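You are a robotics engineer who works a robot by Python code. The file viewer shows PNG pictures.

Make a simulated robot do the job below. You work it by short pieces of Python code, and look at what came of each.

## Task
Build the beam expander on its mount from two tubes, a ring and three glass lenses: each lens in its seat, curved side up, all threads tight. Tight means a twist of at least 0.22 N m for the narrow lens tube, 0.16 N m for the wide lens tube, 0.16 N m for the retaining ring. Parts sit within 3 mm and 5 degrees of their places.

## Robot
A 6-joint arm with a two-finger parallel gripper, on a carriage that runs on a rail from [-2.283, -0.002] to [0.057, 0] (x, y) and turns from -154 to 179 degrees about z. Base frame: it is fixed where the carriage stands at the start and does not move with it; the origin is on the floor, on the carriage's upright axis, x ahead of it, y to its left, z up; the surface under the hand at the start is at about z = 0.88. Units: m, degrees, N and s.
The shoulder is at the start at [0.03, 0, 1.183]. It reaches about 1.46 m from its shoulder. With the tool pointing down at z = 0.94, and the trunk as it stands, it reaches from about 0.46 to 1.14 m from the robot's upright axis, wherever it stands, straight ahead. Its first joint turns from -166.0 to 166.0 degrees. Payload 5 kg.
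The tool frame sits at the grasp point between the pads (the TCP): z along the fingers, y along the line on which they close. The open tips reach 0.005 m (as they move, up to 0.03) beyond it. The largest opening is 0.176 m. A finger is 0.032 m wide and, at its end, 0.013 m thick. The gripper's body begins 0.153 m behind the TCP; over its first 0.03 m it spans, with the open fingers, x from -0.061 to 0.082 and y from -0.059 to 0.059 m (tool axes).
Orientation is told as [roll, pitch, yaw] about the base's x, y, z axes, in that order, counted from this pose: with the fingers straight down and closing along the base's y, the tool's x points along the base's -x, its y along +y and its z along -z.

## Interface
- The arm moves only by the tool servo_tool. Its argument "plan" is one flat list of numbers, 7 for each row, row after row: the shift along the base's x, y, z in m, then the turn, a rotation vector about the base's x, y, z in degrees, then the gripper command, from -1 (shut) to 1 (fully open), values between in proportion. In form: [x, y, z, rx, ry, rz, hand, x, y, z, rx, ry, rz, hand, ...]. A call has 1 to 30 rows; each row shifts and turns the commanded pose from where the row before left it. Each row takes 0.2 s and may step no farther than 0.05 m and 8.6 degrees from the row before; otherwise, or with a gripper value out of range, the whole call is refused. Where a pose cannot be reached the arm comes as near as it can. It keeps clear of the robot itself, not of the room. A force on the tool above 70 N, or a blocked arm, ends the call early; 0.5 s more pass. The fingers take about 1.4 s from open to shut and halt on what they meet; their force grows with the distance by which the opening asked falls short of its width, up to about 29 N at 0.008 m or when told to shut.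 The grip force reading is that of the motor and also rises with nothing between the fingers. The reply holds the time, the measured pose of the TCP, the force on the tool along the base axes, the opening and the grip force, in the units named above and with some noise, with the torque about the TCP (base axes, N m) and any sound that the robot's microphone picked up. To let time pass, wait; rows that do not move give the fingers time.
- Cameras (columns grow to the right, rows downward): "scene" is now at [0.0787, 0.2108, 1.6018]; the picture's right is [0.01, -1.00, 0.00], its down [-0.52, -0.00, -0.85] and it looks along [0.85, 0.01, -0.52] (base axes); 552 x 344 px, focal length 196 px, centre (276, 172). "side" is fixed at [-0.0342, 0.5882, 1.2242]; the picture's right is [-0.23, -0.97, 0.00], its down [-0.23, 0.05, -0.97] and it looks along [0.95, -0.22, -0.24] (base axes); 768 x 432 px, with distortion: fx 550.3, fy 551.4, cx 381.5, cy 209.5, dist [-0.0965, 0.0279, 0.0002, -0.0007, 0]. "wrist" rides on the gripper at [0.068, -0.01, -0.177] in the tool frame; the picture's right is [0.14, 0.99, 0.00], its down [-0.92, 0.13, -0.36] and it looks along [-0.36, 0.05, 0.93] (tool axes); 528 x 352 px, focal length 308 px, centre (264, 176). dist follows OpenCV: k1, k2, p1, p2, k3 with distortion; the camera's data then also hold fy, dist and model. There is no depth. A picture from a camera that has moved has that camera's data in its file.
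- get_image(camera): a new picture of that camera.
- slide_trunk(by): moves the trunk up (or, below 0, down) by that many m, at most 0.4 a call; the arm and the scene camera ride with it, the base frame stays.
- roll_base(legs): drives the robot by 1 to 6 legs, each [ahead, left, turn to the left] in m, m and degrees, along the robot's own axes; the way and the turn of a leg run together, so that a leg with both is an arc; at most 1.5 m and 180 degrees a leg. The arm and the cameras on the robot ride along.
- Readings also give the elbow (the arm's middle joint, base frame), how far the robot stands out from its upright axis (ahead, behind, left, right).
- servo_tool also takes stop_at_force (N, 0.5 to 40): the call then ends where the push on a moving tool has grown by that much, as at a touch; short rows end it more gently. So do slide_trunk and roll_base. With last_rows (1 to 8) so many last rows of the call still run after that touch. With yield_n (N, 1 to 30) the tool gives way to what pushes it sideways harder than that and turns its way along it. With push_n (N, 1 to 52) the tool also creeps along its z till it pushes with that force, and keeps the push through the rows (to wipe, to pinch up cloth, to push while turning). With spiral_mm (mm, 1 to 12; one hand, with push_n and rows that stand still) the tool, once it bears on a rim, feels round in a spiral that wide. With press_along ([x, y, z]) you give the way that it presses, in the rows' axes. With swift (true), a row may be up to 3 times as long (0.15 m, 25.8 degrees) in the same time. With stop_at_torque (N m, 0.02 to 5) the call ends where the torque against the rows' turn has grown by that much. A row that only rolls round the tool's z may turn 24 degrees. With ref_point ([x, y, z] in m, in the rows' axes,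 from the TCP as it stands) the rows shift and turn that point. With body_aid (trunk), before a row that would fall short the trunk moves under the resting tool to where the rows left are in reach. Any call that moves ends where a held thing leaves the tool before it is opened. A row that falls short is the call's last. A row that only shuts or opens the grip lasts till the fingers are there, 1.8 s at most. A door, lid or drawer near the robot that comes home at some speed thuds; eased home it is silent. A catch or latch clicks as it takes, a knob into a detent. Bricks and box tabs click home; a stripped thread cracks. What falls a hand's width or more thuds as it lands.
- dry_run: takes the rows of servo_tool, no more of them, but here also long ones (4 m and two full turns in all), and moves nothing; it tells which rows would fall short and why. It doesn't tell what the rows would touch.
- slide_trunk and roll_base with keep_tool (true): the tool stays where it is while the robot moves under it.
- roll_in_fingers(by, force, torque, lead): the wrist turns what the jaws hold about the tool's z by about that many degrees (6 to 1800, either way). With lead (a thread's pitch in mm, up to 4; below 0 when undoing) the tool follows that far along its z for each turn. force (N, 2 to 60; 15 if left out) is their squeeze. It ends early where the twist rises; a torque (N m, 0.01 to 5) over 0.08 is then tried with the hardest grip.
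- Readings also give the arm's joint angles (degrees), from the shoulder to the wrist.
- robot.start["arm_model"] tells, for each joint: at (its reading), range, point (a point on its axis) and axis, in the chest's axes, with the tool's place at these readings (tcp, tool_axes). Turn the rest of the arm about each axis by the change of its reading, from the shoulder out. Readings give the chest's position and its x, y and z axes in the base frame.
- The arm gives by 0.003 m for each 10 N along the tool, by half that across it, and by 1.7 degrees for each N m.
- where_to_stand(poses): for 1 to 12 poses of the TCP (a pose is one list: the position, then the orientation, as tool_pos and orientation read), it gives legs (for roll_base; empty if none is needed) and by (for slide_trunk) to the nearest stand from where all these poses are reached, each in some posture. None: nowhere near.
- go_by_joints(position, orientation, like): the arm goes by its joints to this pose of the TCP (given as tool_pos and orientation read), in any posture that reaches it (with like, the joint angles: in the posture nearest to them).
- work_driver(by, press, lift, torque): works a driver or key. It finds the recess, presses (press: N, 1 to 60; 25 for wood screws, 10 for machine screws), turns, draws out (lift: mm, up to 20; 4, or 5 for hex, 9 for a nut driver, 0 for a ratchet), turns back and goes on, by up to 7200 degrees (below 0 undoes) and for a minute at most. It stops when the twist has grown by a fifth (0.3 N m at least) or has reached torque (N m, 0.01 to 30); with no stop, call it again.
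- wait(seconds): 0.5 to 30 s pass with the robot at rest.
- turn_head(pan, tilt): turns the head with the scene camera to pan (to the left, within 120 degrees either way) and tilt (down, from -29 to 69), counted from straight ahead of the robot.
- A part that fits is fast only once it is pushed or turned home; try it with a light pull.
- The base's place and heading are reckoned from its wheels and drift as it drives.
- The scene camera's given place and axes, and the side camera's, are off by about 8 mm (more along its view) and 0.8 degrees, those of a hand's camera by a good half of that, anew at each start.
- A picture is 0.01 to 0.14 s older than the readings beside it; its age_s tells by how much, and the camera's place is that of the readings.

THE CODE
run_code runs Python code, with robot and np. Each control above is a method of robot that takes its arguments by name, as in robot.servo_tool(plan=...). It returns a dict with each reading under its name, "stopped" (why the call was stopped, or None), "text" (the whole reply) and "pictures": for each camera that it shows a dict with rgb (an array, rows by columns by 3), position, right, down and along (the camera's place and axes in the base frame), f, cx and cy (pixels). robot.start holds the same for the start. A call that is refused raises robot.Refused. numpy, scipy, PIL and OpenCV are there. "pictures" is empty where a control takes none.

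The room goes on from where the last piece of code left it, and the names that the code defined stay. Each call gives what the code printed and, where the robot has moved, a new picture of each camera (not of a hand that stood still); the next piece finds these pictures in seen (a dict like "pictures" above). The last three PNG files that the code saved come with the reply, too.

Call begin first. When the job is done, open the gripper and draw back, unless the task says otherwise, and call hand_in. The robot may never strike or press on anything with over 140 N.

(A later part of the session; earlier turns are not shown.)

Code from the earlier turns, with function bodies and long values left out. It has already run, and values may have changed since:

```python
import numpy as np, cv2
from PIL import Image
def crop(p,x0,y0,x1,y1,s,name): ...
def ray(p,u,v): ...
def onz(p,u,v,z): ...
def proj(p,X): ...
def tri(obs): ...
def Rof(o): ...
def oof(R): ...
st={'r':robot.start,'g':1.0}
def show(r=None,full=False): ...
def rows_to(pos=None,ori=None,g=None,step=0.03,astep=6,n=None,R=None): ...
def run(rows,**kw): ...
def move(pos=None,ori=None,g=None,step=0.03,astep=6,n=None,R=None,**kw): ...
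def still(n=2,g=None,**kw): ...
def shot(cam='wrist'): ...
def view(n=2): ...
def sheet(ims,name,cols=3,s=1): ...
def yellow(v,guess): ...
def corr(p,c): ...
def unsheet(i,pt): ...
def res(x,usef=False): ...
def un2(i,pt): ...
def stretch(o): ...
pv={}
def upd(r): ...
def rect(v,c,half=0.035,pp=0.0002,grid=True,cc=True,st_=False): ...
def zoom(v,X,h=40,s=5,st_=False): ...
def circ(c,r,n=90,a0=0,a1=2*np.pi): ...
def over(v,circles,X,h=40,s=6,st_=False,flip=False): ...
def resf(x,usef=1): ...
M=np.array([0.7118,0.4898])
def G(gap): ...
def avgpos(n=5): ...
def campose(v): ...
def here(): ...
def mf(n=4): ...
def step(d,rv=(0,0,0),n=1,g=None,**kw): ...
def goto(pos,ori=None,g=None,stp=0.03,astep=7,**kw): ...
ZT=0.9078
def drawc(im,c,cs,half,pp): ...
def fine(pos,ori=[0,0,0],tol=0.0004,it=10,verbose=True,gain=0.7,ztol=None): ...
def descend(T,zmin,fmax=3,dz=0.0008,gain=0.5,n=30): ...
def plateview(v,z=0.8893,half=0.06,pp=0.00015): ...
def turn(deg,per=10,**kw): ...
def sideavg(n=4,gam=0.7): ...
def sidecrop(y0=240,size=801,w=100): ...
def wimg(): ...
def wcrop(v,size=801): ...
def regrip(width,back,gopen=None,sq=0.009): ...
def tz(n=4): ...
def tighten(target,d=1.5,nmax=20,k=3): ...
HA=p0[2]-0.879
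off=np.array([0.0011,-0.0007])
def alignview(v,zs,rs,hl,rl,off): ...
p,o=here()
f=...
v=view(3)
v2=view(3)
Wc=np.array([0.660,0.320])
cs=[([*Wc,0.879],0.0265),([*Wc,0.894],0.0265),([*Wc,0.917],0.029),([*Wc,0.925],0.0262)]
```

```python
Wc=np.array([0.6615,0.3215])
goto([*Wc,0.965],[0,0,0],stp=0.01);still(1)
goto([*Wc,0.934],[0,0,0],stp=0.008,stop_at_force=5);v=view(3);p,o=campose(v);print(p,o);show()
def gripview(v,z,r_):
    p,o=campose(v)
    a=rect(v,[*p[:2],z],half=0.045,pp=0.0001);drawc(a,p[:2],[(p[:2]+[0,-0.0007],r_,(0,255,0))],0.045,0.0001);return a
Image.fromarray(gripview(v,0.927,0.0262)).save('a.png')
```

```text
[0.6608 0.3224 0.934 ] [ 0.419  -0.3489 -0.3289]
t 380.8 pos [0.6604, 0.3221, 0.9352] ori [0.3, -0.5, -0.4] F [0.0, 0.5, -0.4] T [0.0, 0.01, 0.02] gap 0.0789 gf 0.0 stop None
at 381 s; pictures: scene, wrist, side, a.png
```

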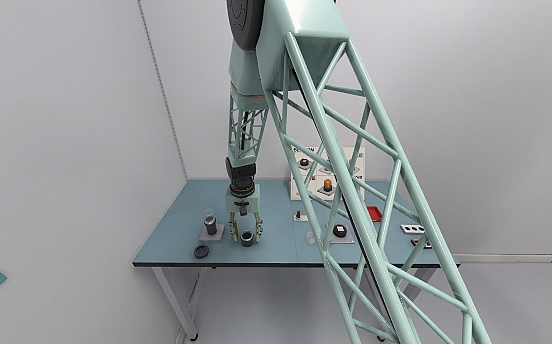

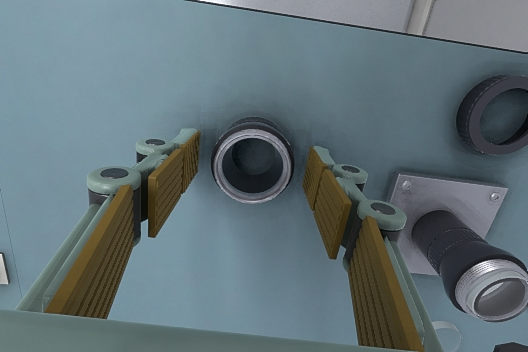

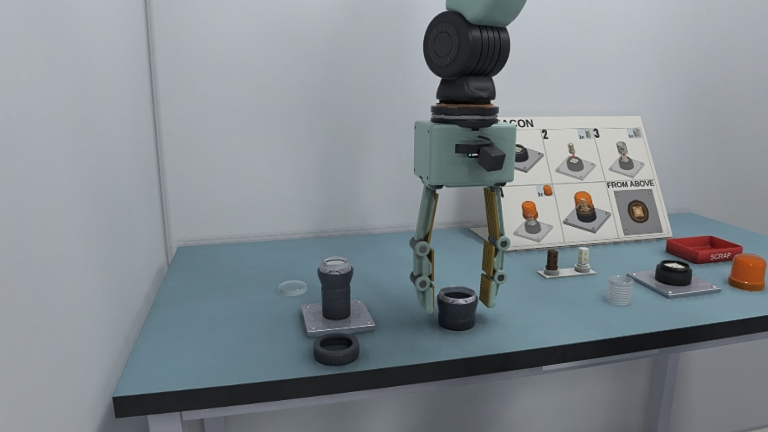

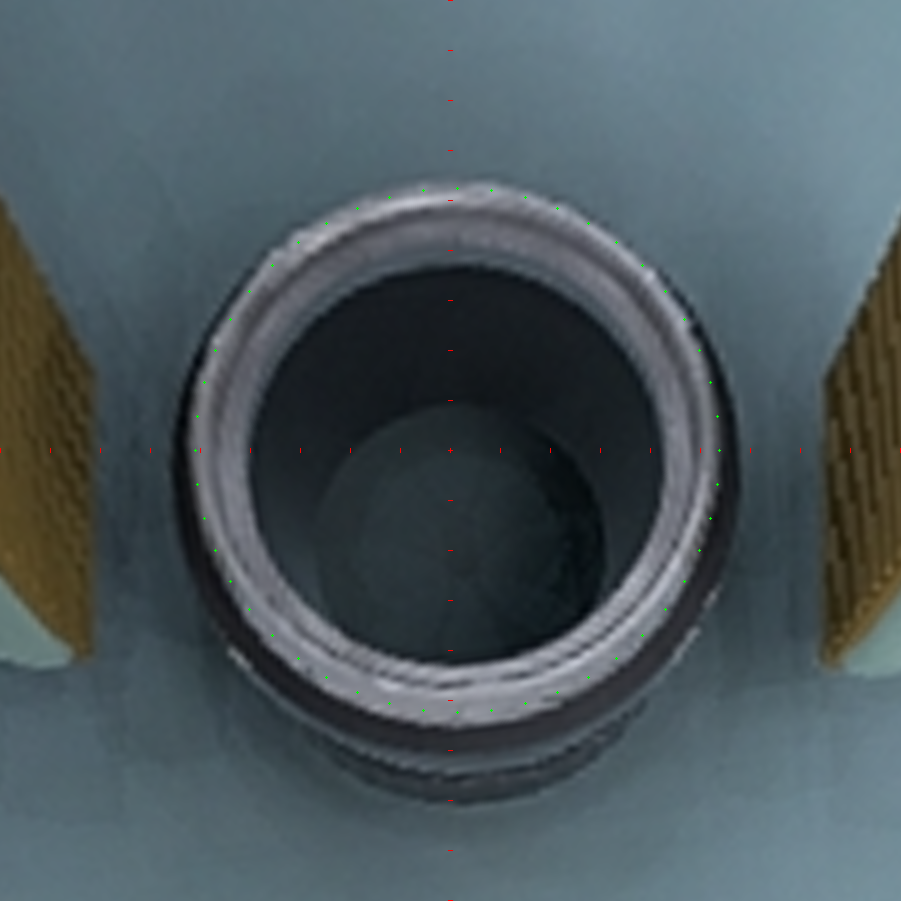

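```python
still(1,g=G(0.049));still(3);show();v0=view();p0,o0=campose(v0);print(p0,o0);HW=p0[2]-0.879
step([0,0,0.015],n=3);step([0,0,0.115],n=5);v=view(3);p,o=campose(v);show();print(mf(6))
sheet([gripview(v0,0.927,0.0262),gripview(v,0.927+p[2]-p0[2],0.0262)],'a.png',2,0.8)
goto([*M,1.065],[0,0,90],stp=0.025,astep=8)
goto([*M,1.06],[0,0,170],astep=8);still(2)
goto([*M,1.04],[0,0,170],stp=0.005);v=view(3);p,o=campose(v);print(p,o,st['r']['tool_pos']);pv['T2']=v
sheet([plateview(v),sidecrop(200)],'b.png',2)
```

```text
t 382.5 pos [0.6604, 0.322, 0.9352] ori [0.3, -0.5, -0.4] F [-0.4, -0.2, 0.9] T [-0.02, 0.01, 0.02] gap 0.0582 gf 24.9 stop None
[0.6608 0.3224 0.934 ] [ 0.4135 -0.3493 -0.3299]
t 386.1 pos [0.66, 0.3226, 1.0665] ori [0.3, -0.5, -0.4] F [0.2, 0.5, -1.3] T [0.04, -0.02, 0.0] gap 0.0582 gf 25.2 stop None
[-0.18  0.06 -1.31]
[0.712  0.4892 1.0392] [  0.254    0.297  169.9967] [0.7135, 0.4904, 1.0404]
at 396 s; pictures: scene, wrist, side, a.png, b.png
```

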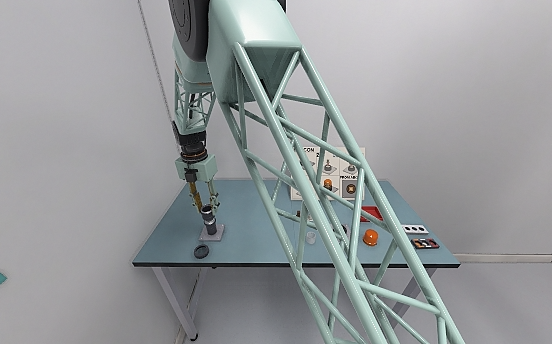

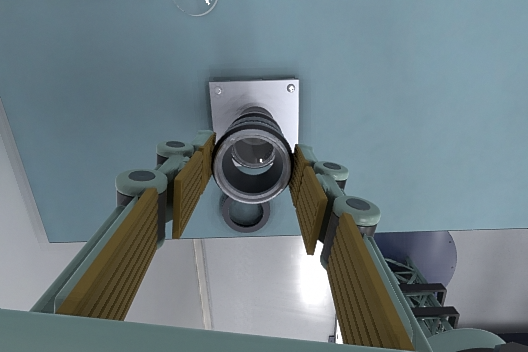

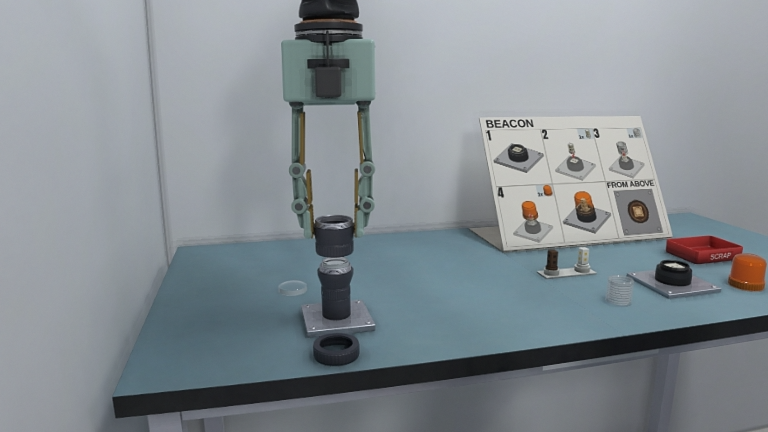

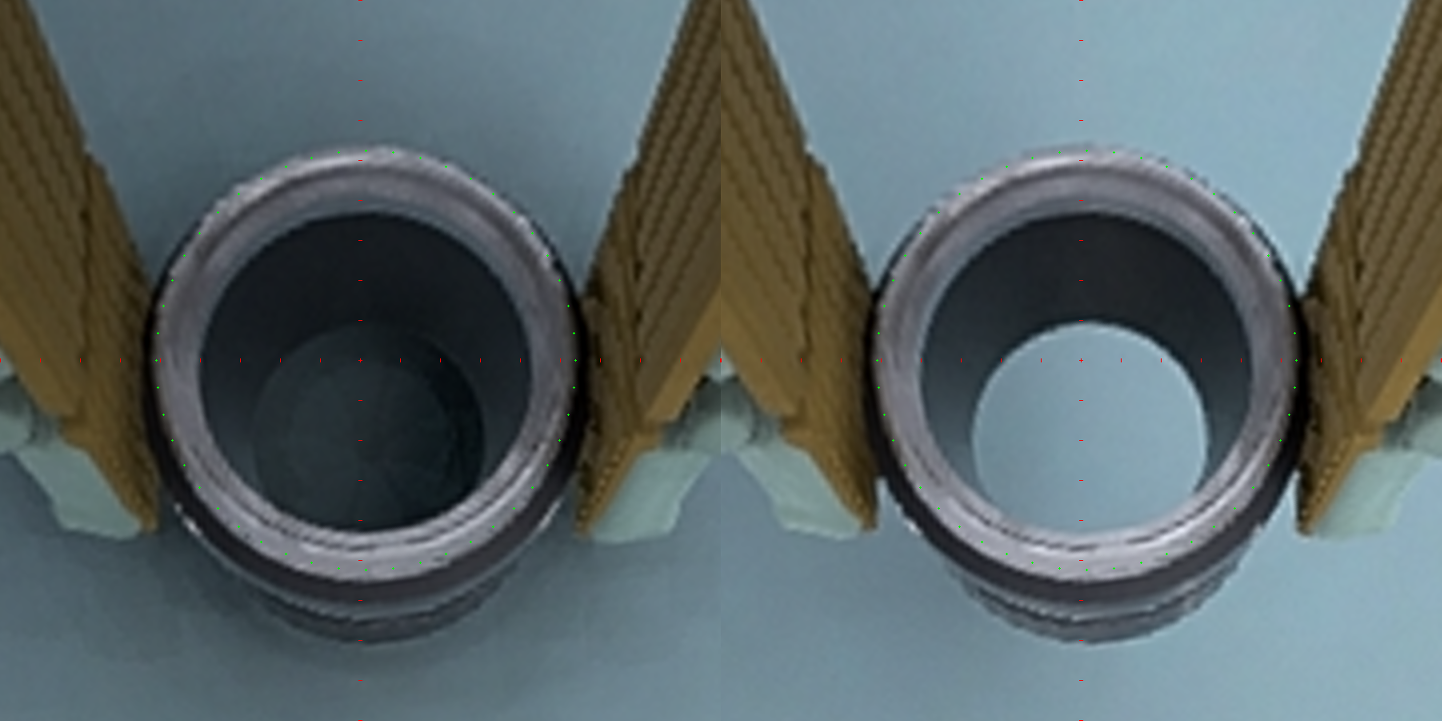

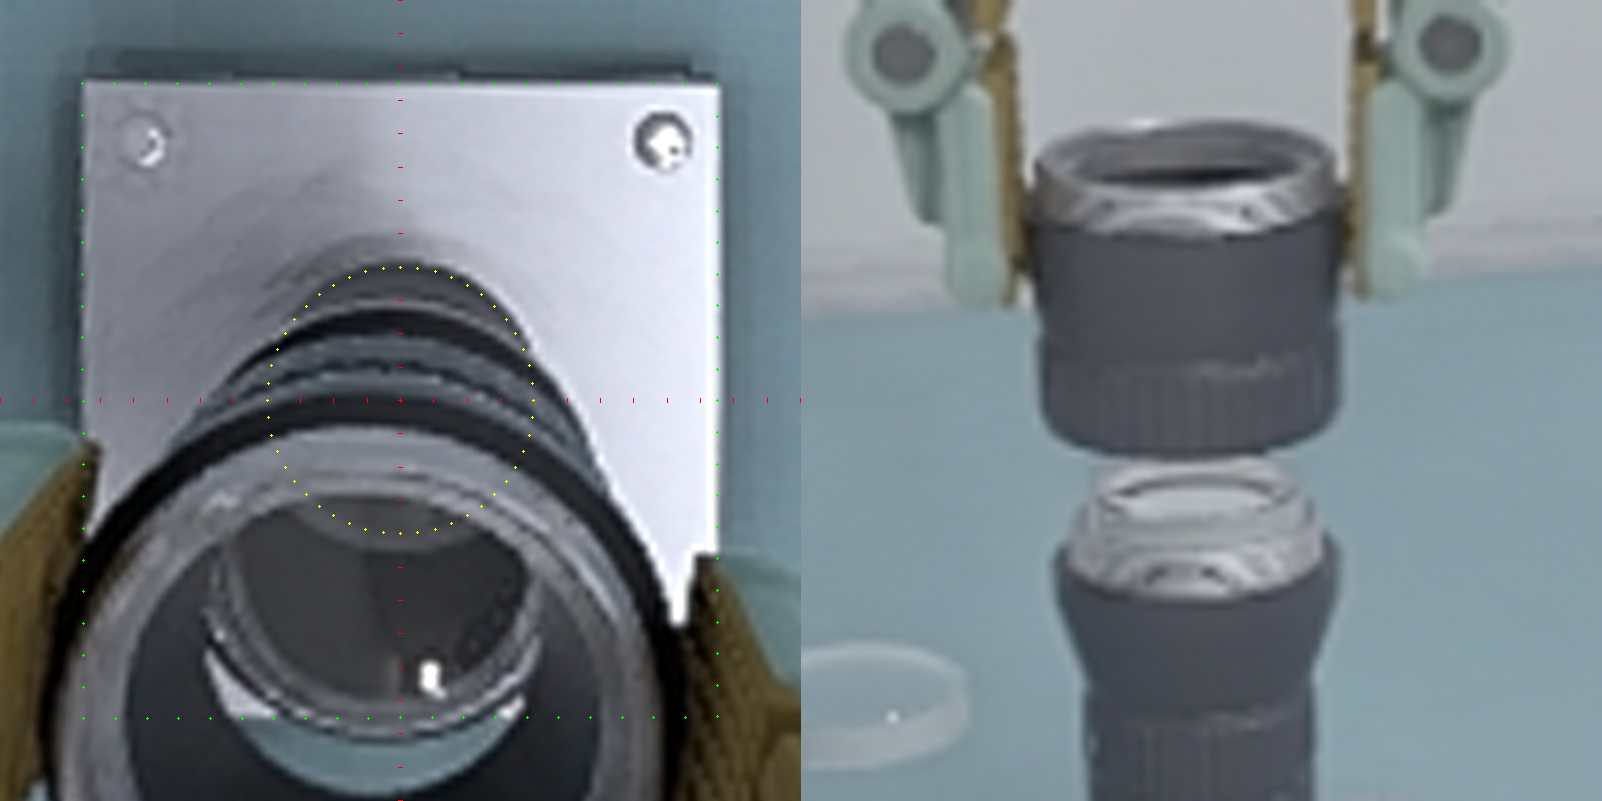

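```python
step([0,-0.0008,-0.002]);print(here())
r=step([0,0,-0.024],n=24,stop_at_force=3);f=mf(4);p,o=here();print(p,o,f,p[2]-HW);show()
v=view()
sheet([plateview(v),sidecrop(210)],'a.png',2)
```

```text
(array([0.7128, 0.4887, 1.0383]), array([  0.2571,   0.2202, 170.0567]))
STOP stopped in row 21: the force on the tool changed by as much as was asked; the commanded pose now lies on the row's line, as far along as the tool got
[0.7122 0.4893 1.0181] [  0.2415   0.2051 169.9463] [ 0.02  1.36 -0.91] 0.9631048419650484
t 401.7 pos [0.7122, 0.4904, 1.0184] ori [0.2, 0.2, 170.0] F [0.0, 1.3, -0.8] T [0.01, 0.01, -0.01] gap 0.0582 gf 24.1 stop None
at 402 s; pictures: scene, wrist, side, a.png
```

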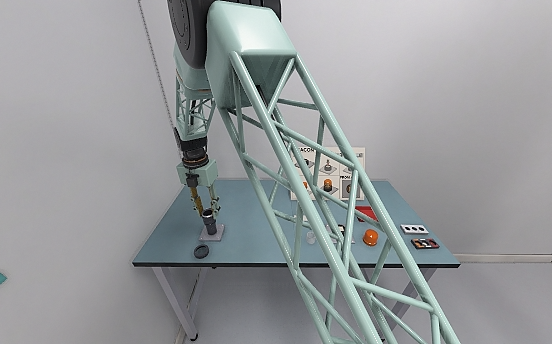

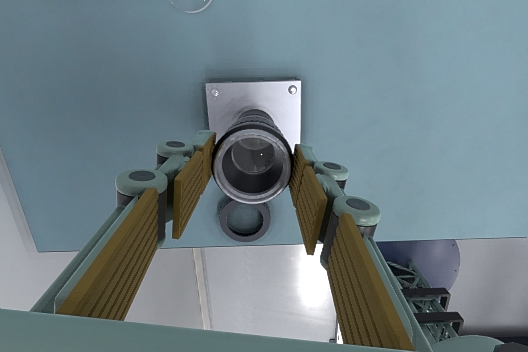

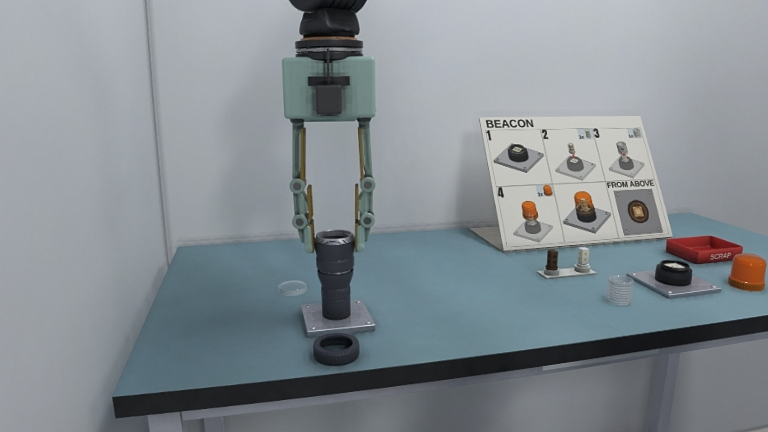

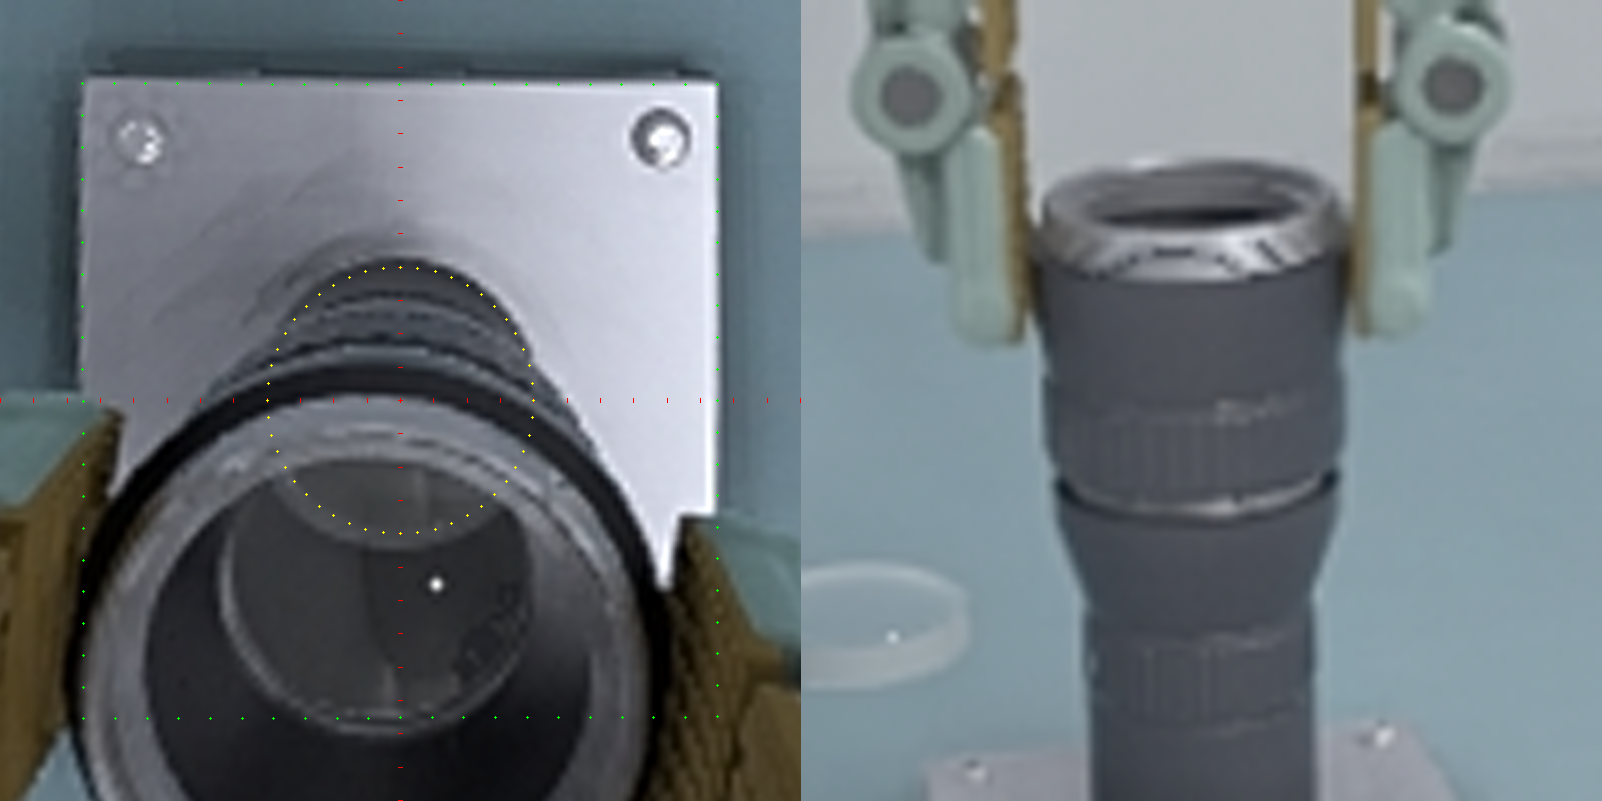

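```python
step([0,0.0003,0]);r=still(5,push_n=3);show()
def stroke(n=7,per=4,thr=0.1,push=3):
    for i in range(n):
        r=turn(-40,per=per,push_n=push,stop_at_torque=thr)
        if r['stopped']:return True
    return False
hit=stroke()
sheet([wcrop(wimg()),sidecrop(210)],'a.png',2,0.8)
```

```text
t 403.7 pos [0.7123, 0.4904, 1.0183] ori [0.2, 0.2, 170.0] F [0.5, 3.6, 1.1] T [0.0, 0.05, 0.04] gap 0.0582 gf 25.0 stop None
turn -40 pos [0.7113 0.4896 1.0172] [0.7123, 0.4906, 1.0188] ori [ -0.1   0.  129.7] F [0.2, -0.1, 2.2] T [-0.05, 0.03, 0.03] gap 0.0582
turn -40 pos [0.7106 0.4899 1.0179] [0.7118, 0.4905, 1.0187] ori [-0.  -0.1 89.7] F [-4.2, 0.3, 2.3] T [0.03, 0.0, 0.04] gap 0.0575
turn -40 pos [0.7115 0.4904 1.0171] [0.7131, 0.4906, 1.018] ori [ 0.1  0.2 49.9] F [-3.0, 1.5, 0.0] T [-0.04, 0.03, 0.03] gap 0.0575
turn -40 pos [0.7113 0.4908 1.0165] [0.7129, 0.491, 1.0178] ori [0.2 0.1 9.9] F [-3.2, 1.2, 3.2] T [-0.02, 0.14, 0.0] gap 0.0575
turn -40 pos [0.7103 0.4909 1.0179] [0.7113, 0.4906, 1.0175] ori [  0.2   0.3 -30.3] F [-4.9, 3.7, 4.0] T [0.06, 0.04, 0.07] gap 0.0575
turn -40 pos [0.712  0.4906 1.0165] [0.7116, 0.4908, 1.0173] ori [ -0.    0.2 -70.1] F [-4.2, 3.8, 3.5] T [0.05, 0.01, 0.07] gap 0.0575
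turn -40 pos [0.7118 0.4903 1.0167] [0.7115, 0.4916, 1.0164] ori [  -0.1    0.1 -110. ] F [-3.7, 2.7, 0.7] T [0.07, 0.0, 0.03] gap 0.0575
at 421 s; pictures: scene, wrist, side, a.png
```

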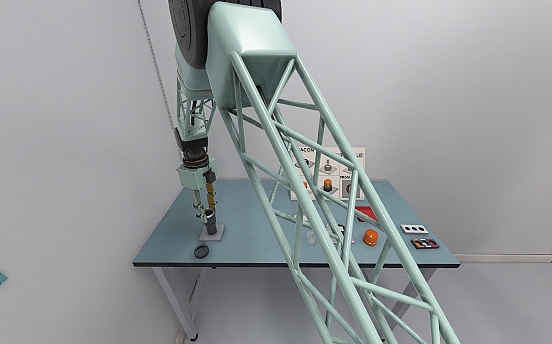

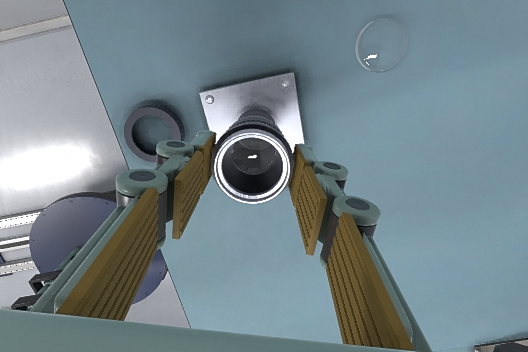

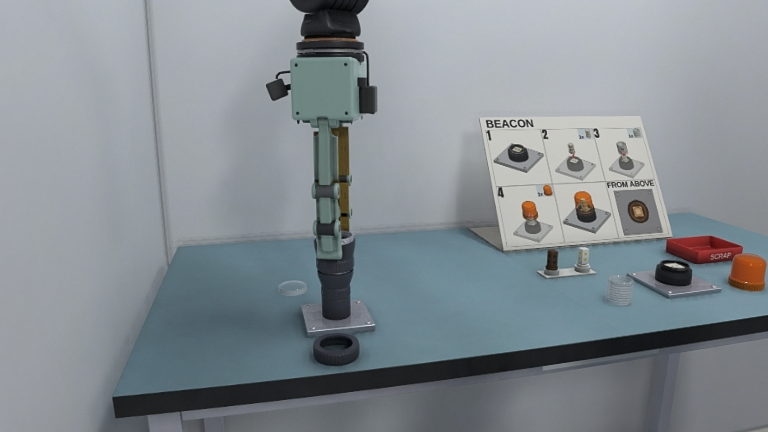

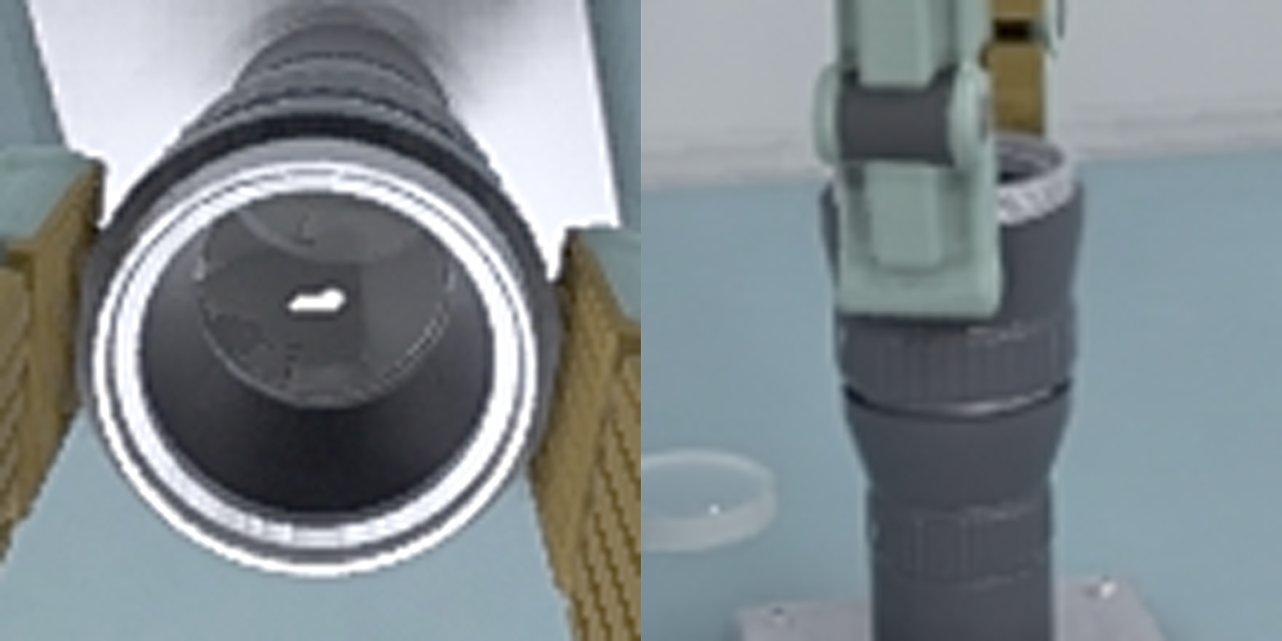

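```python
step([-0.0007,0.0005,0.001])
regrip(0.058,280)
hit=stroke(per=4)
if not hit:
    f=mf(3);step([f[0]*0.00015,f[1]*0.00015,0.001])
    regrip(0.058,280)
    hit=stroke(per=3)
sheet([wcrop(wimg()),sidecrop(210)],'a.png',2,0.8)
```

```text
t 426.3 pos [0.7127, 0.4904, 1.0164] ori [0.4, -0.1, 169.7] F [0.1, -0.9, -0.2] T [-0.02, 0.01, 0.0] gap 0.0699 gf 0.0 stop None
t 427.8 pos [0.7127, 0.4904, 1.0164] ori [0.4, -0.1, 169.7] F [0.0, -0.3, 0.3] T [-0.01, -0.02, 0.0] gap 0.0583 gf 24.6 stop None
turn -40 pos [0.711  0.4889 1.0182] [0.7127, 0.4903, 1.0163] ori [  0.3  -0.1 129.8] F [0.7, 0.2, 2.3] T [-0.04, 0.04, 0.06] gap 0.0583
turn -40 pos [0.7111 0.4902 1.0173] [0.7108, 0.4892, 1.0168] ori [ 0.2 -0.1 89.9] F [-0.2, -0.3, 2.6] T [0.0, -0.02, 0.03] gap 0.0583
turn -40 pos [0.712  0.4904 1.0162] [0.7107, 0.4892, 1.0166] ori [ 0.3 -0.1 49.6] F [-0.1, -0.2, 3.4] T [-0.02, 0.01, 0.02] gap 0.0583
turn -40 pos [0.7103 0.4908 1.0168] [0.7106, 0.4893, 1.0165] ori [ 0.3 -0.1  9.8] F [-1.5, -0.2, 3.3] T [-0.01, 0.04, 0.02] gap 0.0583
turn -40 pos [0.712  0.491  1.0159] [0.7106, 0.4894, 1.0163] ori [  0.3  -0.1 -30.2] F [-1.4, 0.1, 3.5] T [-0.02, 0.01, 0.04] gap 0.0583
turn -40 pos [0.7123 0.4901 1.0172] [0.7109, 0.4909, 1.0162] ori [  0.3  -0.2 -70.2] F [-0.3, -0.8, 2.2] T [-0.06, 0.03, 0.03] gap 0.0583
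turn -40 pos [0.7129 0.4896 1.0161] [0.711, 0.491, 1.0161] ori [   0.2   -0.1 -110.3] F [0.1, -0.2, 2.9] T [-0.02, 0.03, 0.01] gap 0.0583
t 451.3 pos [0.7114, 0.491, 1.0167] ori [0.2, -0.3, 169.9] F [0.6, -1.1, -0.1] T [-0.02, -0.01, -0.02] gap 0.0698 gf 0.1 stop None
t 452.8 pos [0.7119, 0.4903, 1.017] ori [0.2, -0.3, 169.9] F [-0.6, -1.1, -1.3] T [0.0, -0.02, 0.0] gap 0.0581 gf 23.6 stop None
turn -40 pos [0.7103 0.4903 1.0155] [0.7112, 0.4906, 1.0163] ori [  0.2  -0.2 130. ] F [-0.1, -1.5, 2.7] T [-0.03, 0.06, 0.04] gap 0.0576
turn -40 pos [0.7114 0.4887 1.0154] [0.7113, 0.4907, 1.0161] ori [ 0.2  0.  89.7] F [0.2, -0.2, 3.7] T [-0.02, 0.01, 0.02] gap 0.0576
turn -40 pos [0.7112 0.4916 1.0162] [0.7115, 0.4906, 1.016] ori [ 0.2  0.  49.7] F [-0.9, -3.0, 2.5] T [0.03, 0.02, 0.06] gap 0.0576
turn -40 pos [0.7136 0.4908 1.0156] [0.7115, 0.4905, 1.0158] ori [0.3 0.1 9.5] F [-0.3, -2.9, 2.8] T [-0.01, -0.01, 0.04] gap 0.0576
turn -40 pos [0.7124 0.4891 1.0153] [0.7121, 0.4901, 1.0148] ori [  0.1  -0.1 -30.5] F [-0.9, -3.7, 3.6] T [0.02, 0.02, 0.08] gap 0.0576
turn -40 pos [0.7122 0.4903 1.0143] [0.7119, 0.4901, 1.0146] ori [  0.1  -0.3 -70.7] F [0.0, -3.9, 3.4] T [-0.04, -0.02, 0.02] gap 0.0576
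turn -40 pos [0.7128 0.4898 1.0139] [0.7119, 0.4902, 1.0144] ori [   0.1   -0.3 -110.5] F [1.1, -4.0, 2.9] T [-0.08, 0.05, 0.02] gap 0.0576
at 475 s; pictures: scene, wrist, side, a.png
```

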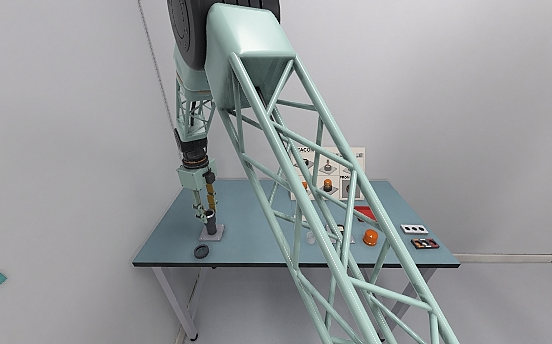

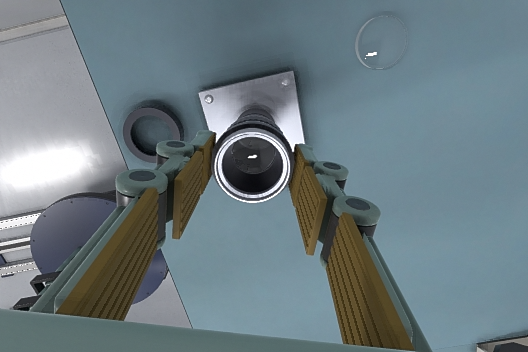

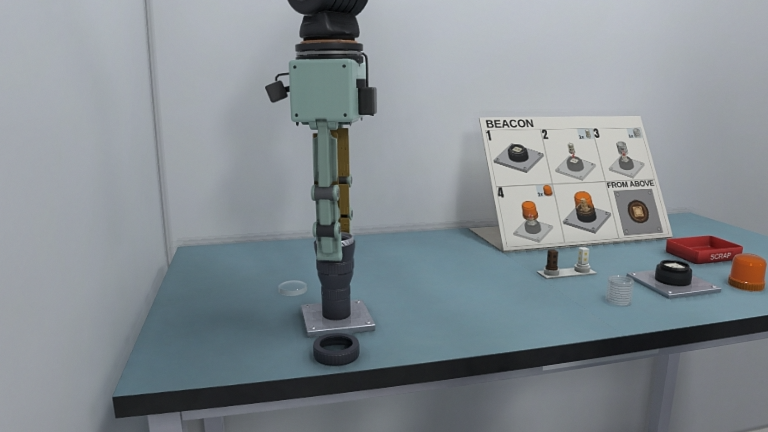

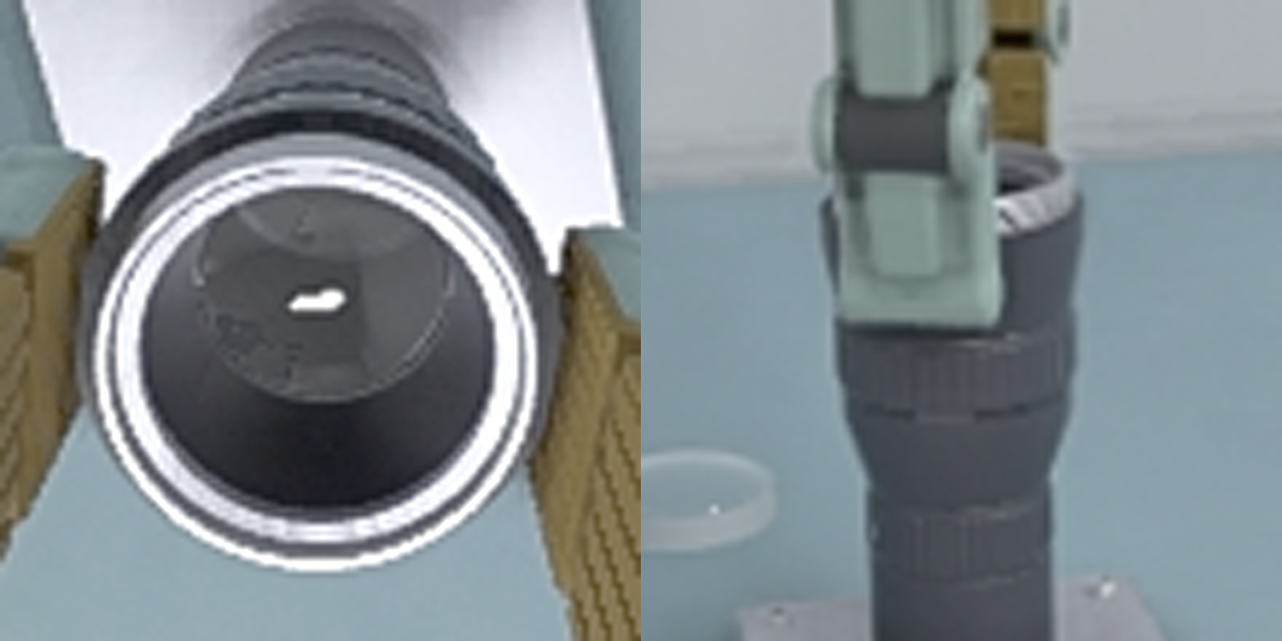

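```python
step([0.0001,-0.0005,0.001])
regrip(0.058,290)
hit=stroke(per=2.5,thr=0.09)
show()
sheet([wcrop(wimg()),sidecrop(210)],'a.png',2,0.8)
```

```text
t 480.9 pos [0.712, 0.4901, 1.0145] ori [0.0, -0.2, 179.3] F [-0.2, -0.6, 1.0] T [0.0, 0.0, 0.01] gap 0.07 gf 0.1 stop None
t 482.4 pos [0.712, 0.4902, 1.0146] ori [0.0, -0.2, 179.3] F [0.4, 0.9, 0.6] T [0.04, 0.02, 0.0] gap 0.0579 gf 24.2 stop None
turn -40 pos [0.7114 0.4896 1.0145] [0.712, 0.4901, 1.0144] ori [  0.1  -0.2 139.3] F [0.2, 1.1, 2.5] T [-0.01, -0.01, -0.01] gap 0.0579
turn -40 pos [0.7114 0.49   1.0157] [0.7116, 0.4912, 1.014] ori [ 0.1 -0.2 99.6] F [0.5, 0.3, 2.1] T [0.01, 0.04, 0.05] gap 0.0579
turn -40 pos [0.711  0.4905 1.014 ] [0.7115, 0.4912, 1.0139] ori [ 0.1 -0.1 59.7] F [-0.5, 0.2, 2.6] T [-0.03, 0.0, 0.01] gap 0.0579
turn -40 pos [0.7127 0.4907 1.0142] [0.7114, 0.4913, 1.0137] ori [ 0.3 -0.3 19.3] F [-0.3, -0.7, 2.9] T [-0.01, -0.01, 0.01] gap 0.0579
turn -40 pos [0.712  0.4906 1.014 ] [0.7114, 0.4914, 1.0136] ori [  0.2  -0.2 -20.5] F [-0.8, 0.7, 2.6] T [-0.01, -0.02, 0.01] gap 0.0579
STOP stopped in row 7: the torque grew by the amount asked; the commanded pose is now the measured one
turn -40 pos [0.7122 0.4915 1.0135] [0.7112, 0.4905, 1.0136] ori [  0.2   0.1 -35.5] F [0.1, -0.3, 0.8] T [-0.03, -0.01, -0.08] gap 0.0579
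t 502.2 pos [0.7112, 0.4905, 1.0136] ori [0.2, 0.2, -35.3] F [0.1, -0.3, 0.8] T [-0.03, -0.01, -0.08] gap 0.0579 gf 23.3 stop stopped in row 7: the torque grew by the amount asked; the commanded pose is now the measured one
at 502 s; pictures: scene, wrist, side, a.png
```

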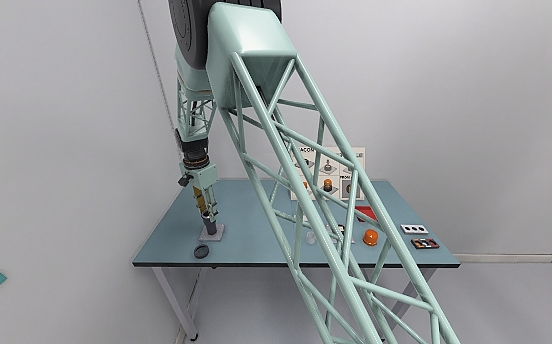

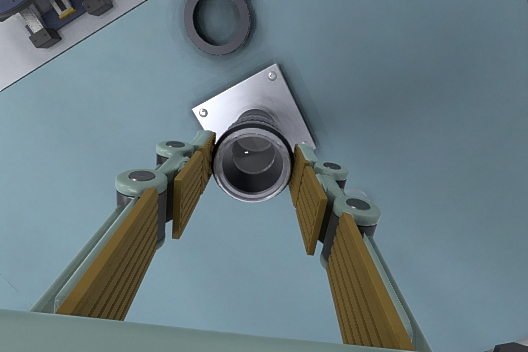

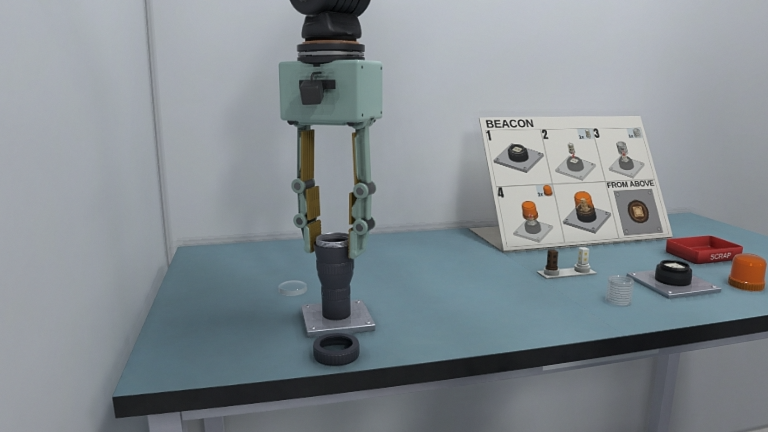

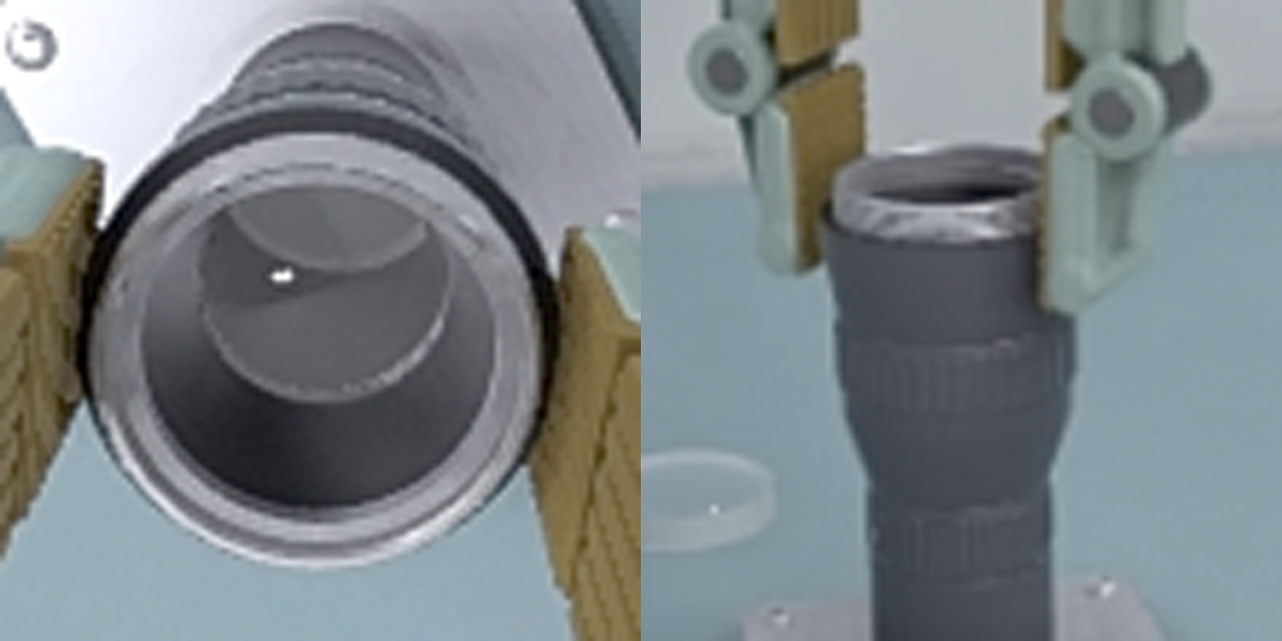

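```python
tighten(0.228,1.5,40,k=4)
```

```text
0 yaw -36.6 Tz 0.11 F [0.0, 0.2, 0.6] gap 0.0579 1.0136
1 yaw -37.9 Tz 0.18 F [-0.4, 0.0, 1.8] gap 0.0579 1.0136
2 yaw -39.1 Tz 0.19 F [0.0, -0.8, 2.5] gap 0.0579 1.0136
3 yaw -40.9 Tz 0.19 F [-0.2, 0.2, -0.4] gap 0.0579 1.0136
4 yaw -42.2 Tz 0.16 F [0.2, -0.5, -0.4] gap 0.0579 1.0136
5 yaw -43.8 Tz 0.22 F [-0.9, -1.6, 0.5] gap 0.0579 1.0136
6 yaw -45.0 Tz 0.23 F [0.2, -0.7, -0.6] gap 0.0579 1.0136
7 yaw -46.9 Tz 0.22 F [0.3, -0.2, 0.3] gap 0.0579 1.0136
8 yaw -48.3 Tz 0.22 F [0.0, -0.8, 0.0] gap 0.0579 1.0136
9 yaw -49.7 Tz 0.2 F [-1.0, -0.5, 0.7] gap 0.0579 1.0136
10 yaw -51.3 Tz 0.24 F [-0.6, 0.5, -0.4] gap 0.0579 1.0136
11 yaw -52.8 Tz 0.22 F [0.2, 1.0, -0.5] gap 0.0579 1.0136
12 yaw -54.2 Tz 0.25 F [-0.5, -0.5, 0.3] gap 0.0579 1.0136
13 yaw -55.7 Tz 0.25 F [-1.1, 0.5, -0.4] gap 0.0579 1.0136
at 509 s; pictures: scene, wrist, side
```

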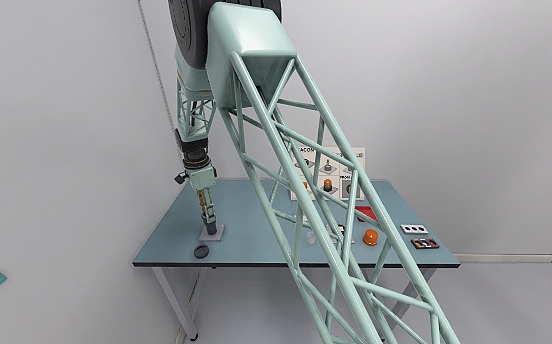

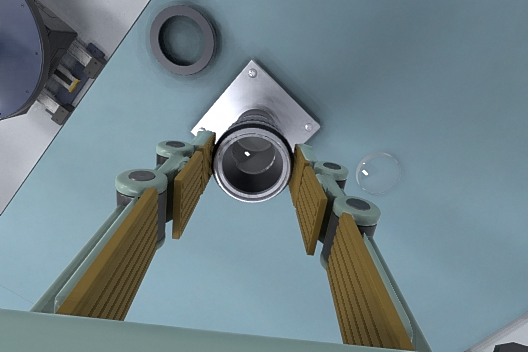

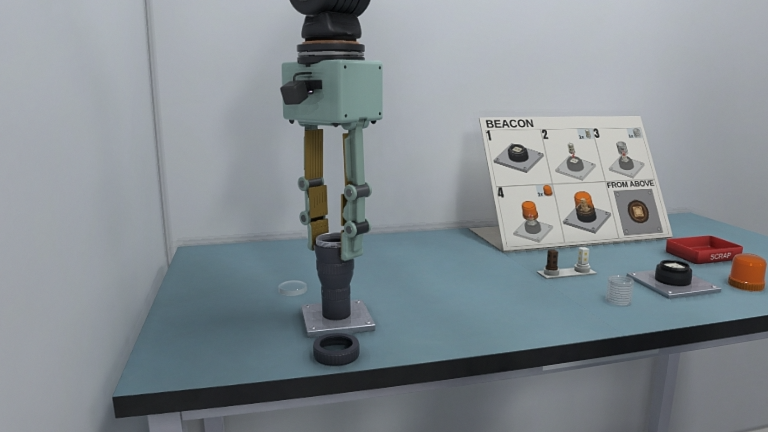

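```python
still(1,g=G(0.078));still(2)
step([0,0,0.06],n=3)
goto([*M+[0.02,0],1.08],[0,0,0],g=G(0.11),astep=8);pv['V2']=view(3)
goto([0.70,0.49,1.062],[0,-40,0]);pv['V3']=view(3)
cs=[([*M,0.959],0.0265),([*M,0.999],0.029),([*M,1.007],0.0262),([*M,1.003],0.021)]
sheet([over(pv[k],cs,[*M,0.99],60,6,flip=True) for k in ['V2','V3']],'a.png',2)
goto([0.74,0.51,1.10],[0,-40,0]);goto([0.847,0.545,1.09],[0,0,0],g=G(0.064),astep=5)
B=np.array([0.847,0.544])
goto([*B,0.945],[0,0,0],stp=0.02,stop_at_force=8);v=view(3);p,o=campose(v);print(p,o);pv['B2']=v
a=rect(v,[*B,0.888],half=0.035,pp=0.0001,st_=1);drawc(a,B,[(B,0.0235,(0,255,0))],0.035,0.0001)
b=rect(pv['B0'],[*B,0.888],half=0.035,pp=0.0001,st_=1);drawc(b,B,[(B,0.0235,(0,255,0))],0.035,0.0001)
sheet([a,b],'b.png',2)
```

```text
[0.8463 0.5426 0.9452] [-0.1649 -0.2113  0.1366]
at 526 s; pictures: scene, wrist, side, a.png, b.png
```

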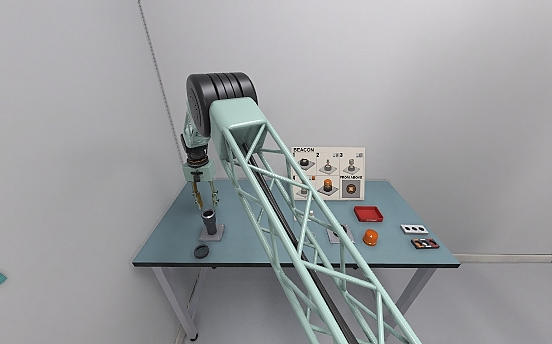

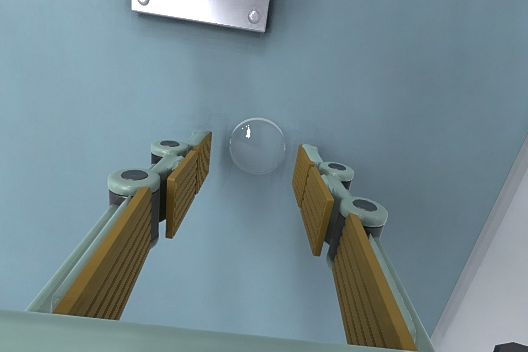

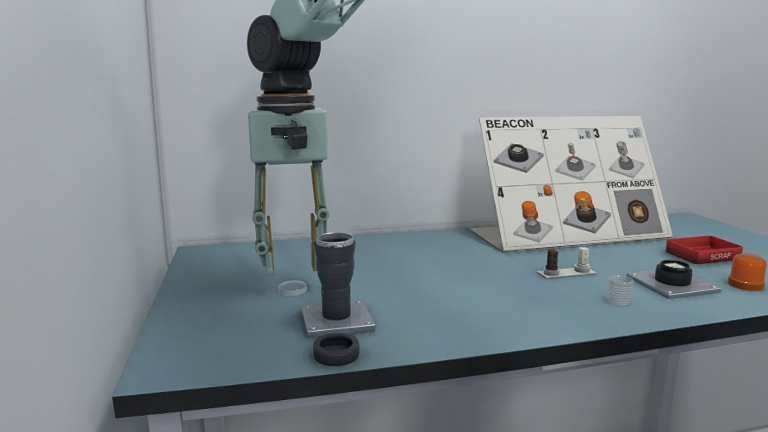

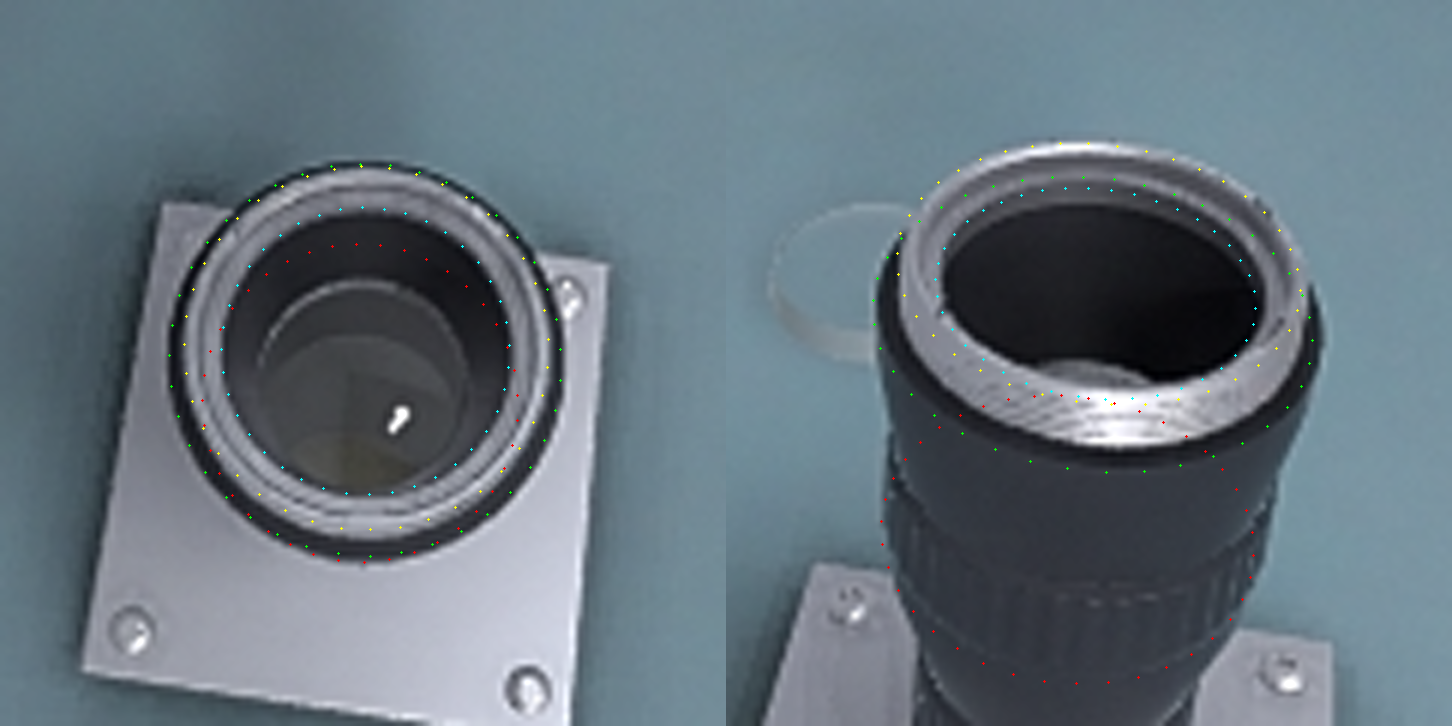

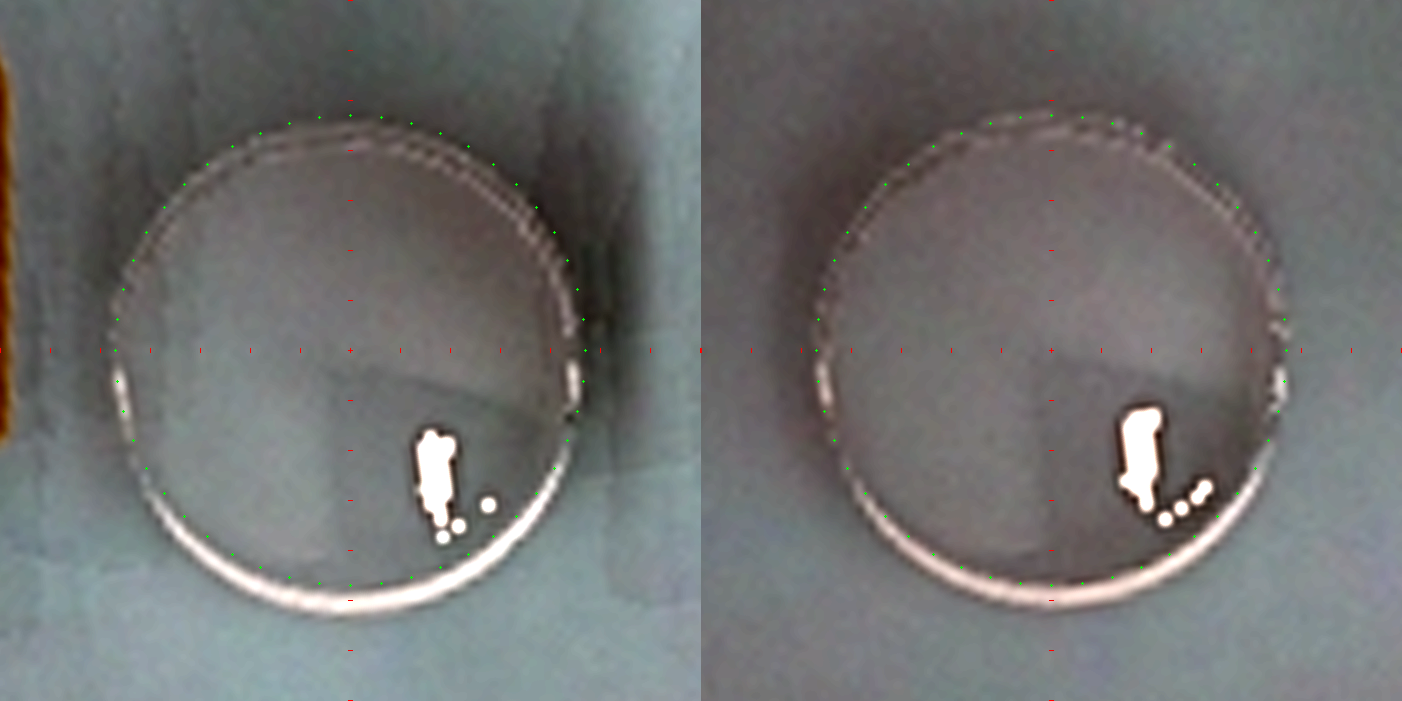

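```python
B=np.array([0.8462,0.545])
goto([*B,0.925],[0,0,0],g=G(0.059),stp=0.01);still(2)
goto([*B,ZT+0.0047],[0,0,0],stp=0.003,stop_at_force=4);v=view(3);p,o=campose(v);print(p,o);show()
Image.fromarray(gripview(v,0.888,0.0235)).save('a.png')
```

```text
[0.8475 0.5449 0.913 ] [ 0.2992 -0.0248  0.1018]
t 529.9 pos [0.8488, 0.5448, 0.9132] ori [0.2, -0.1, 0.2] F [-0.5, -0.5, -0.3] T [0.0, 0.0, -0.02] gap 0.0583 gf 0.0 stop None
at 530 s; pictures: scene, wrist, side, a.png
```

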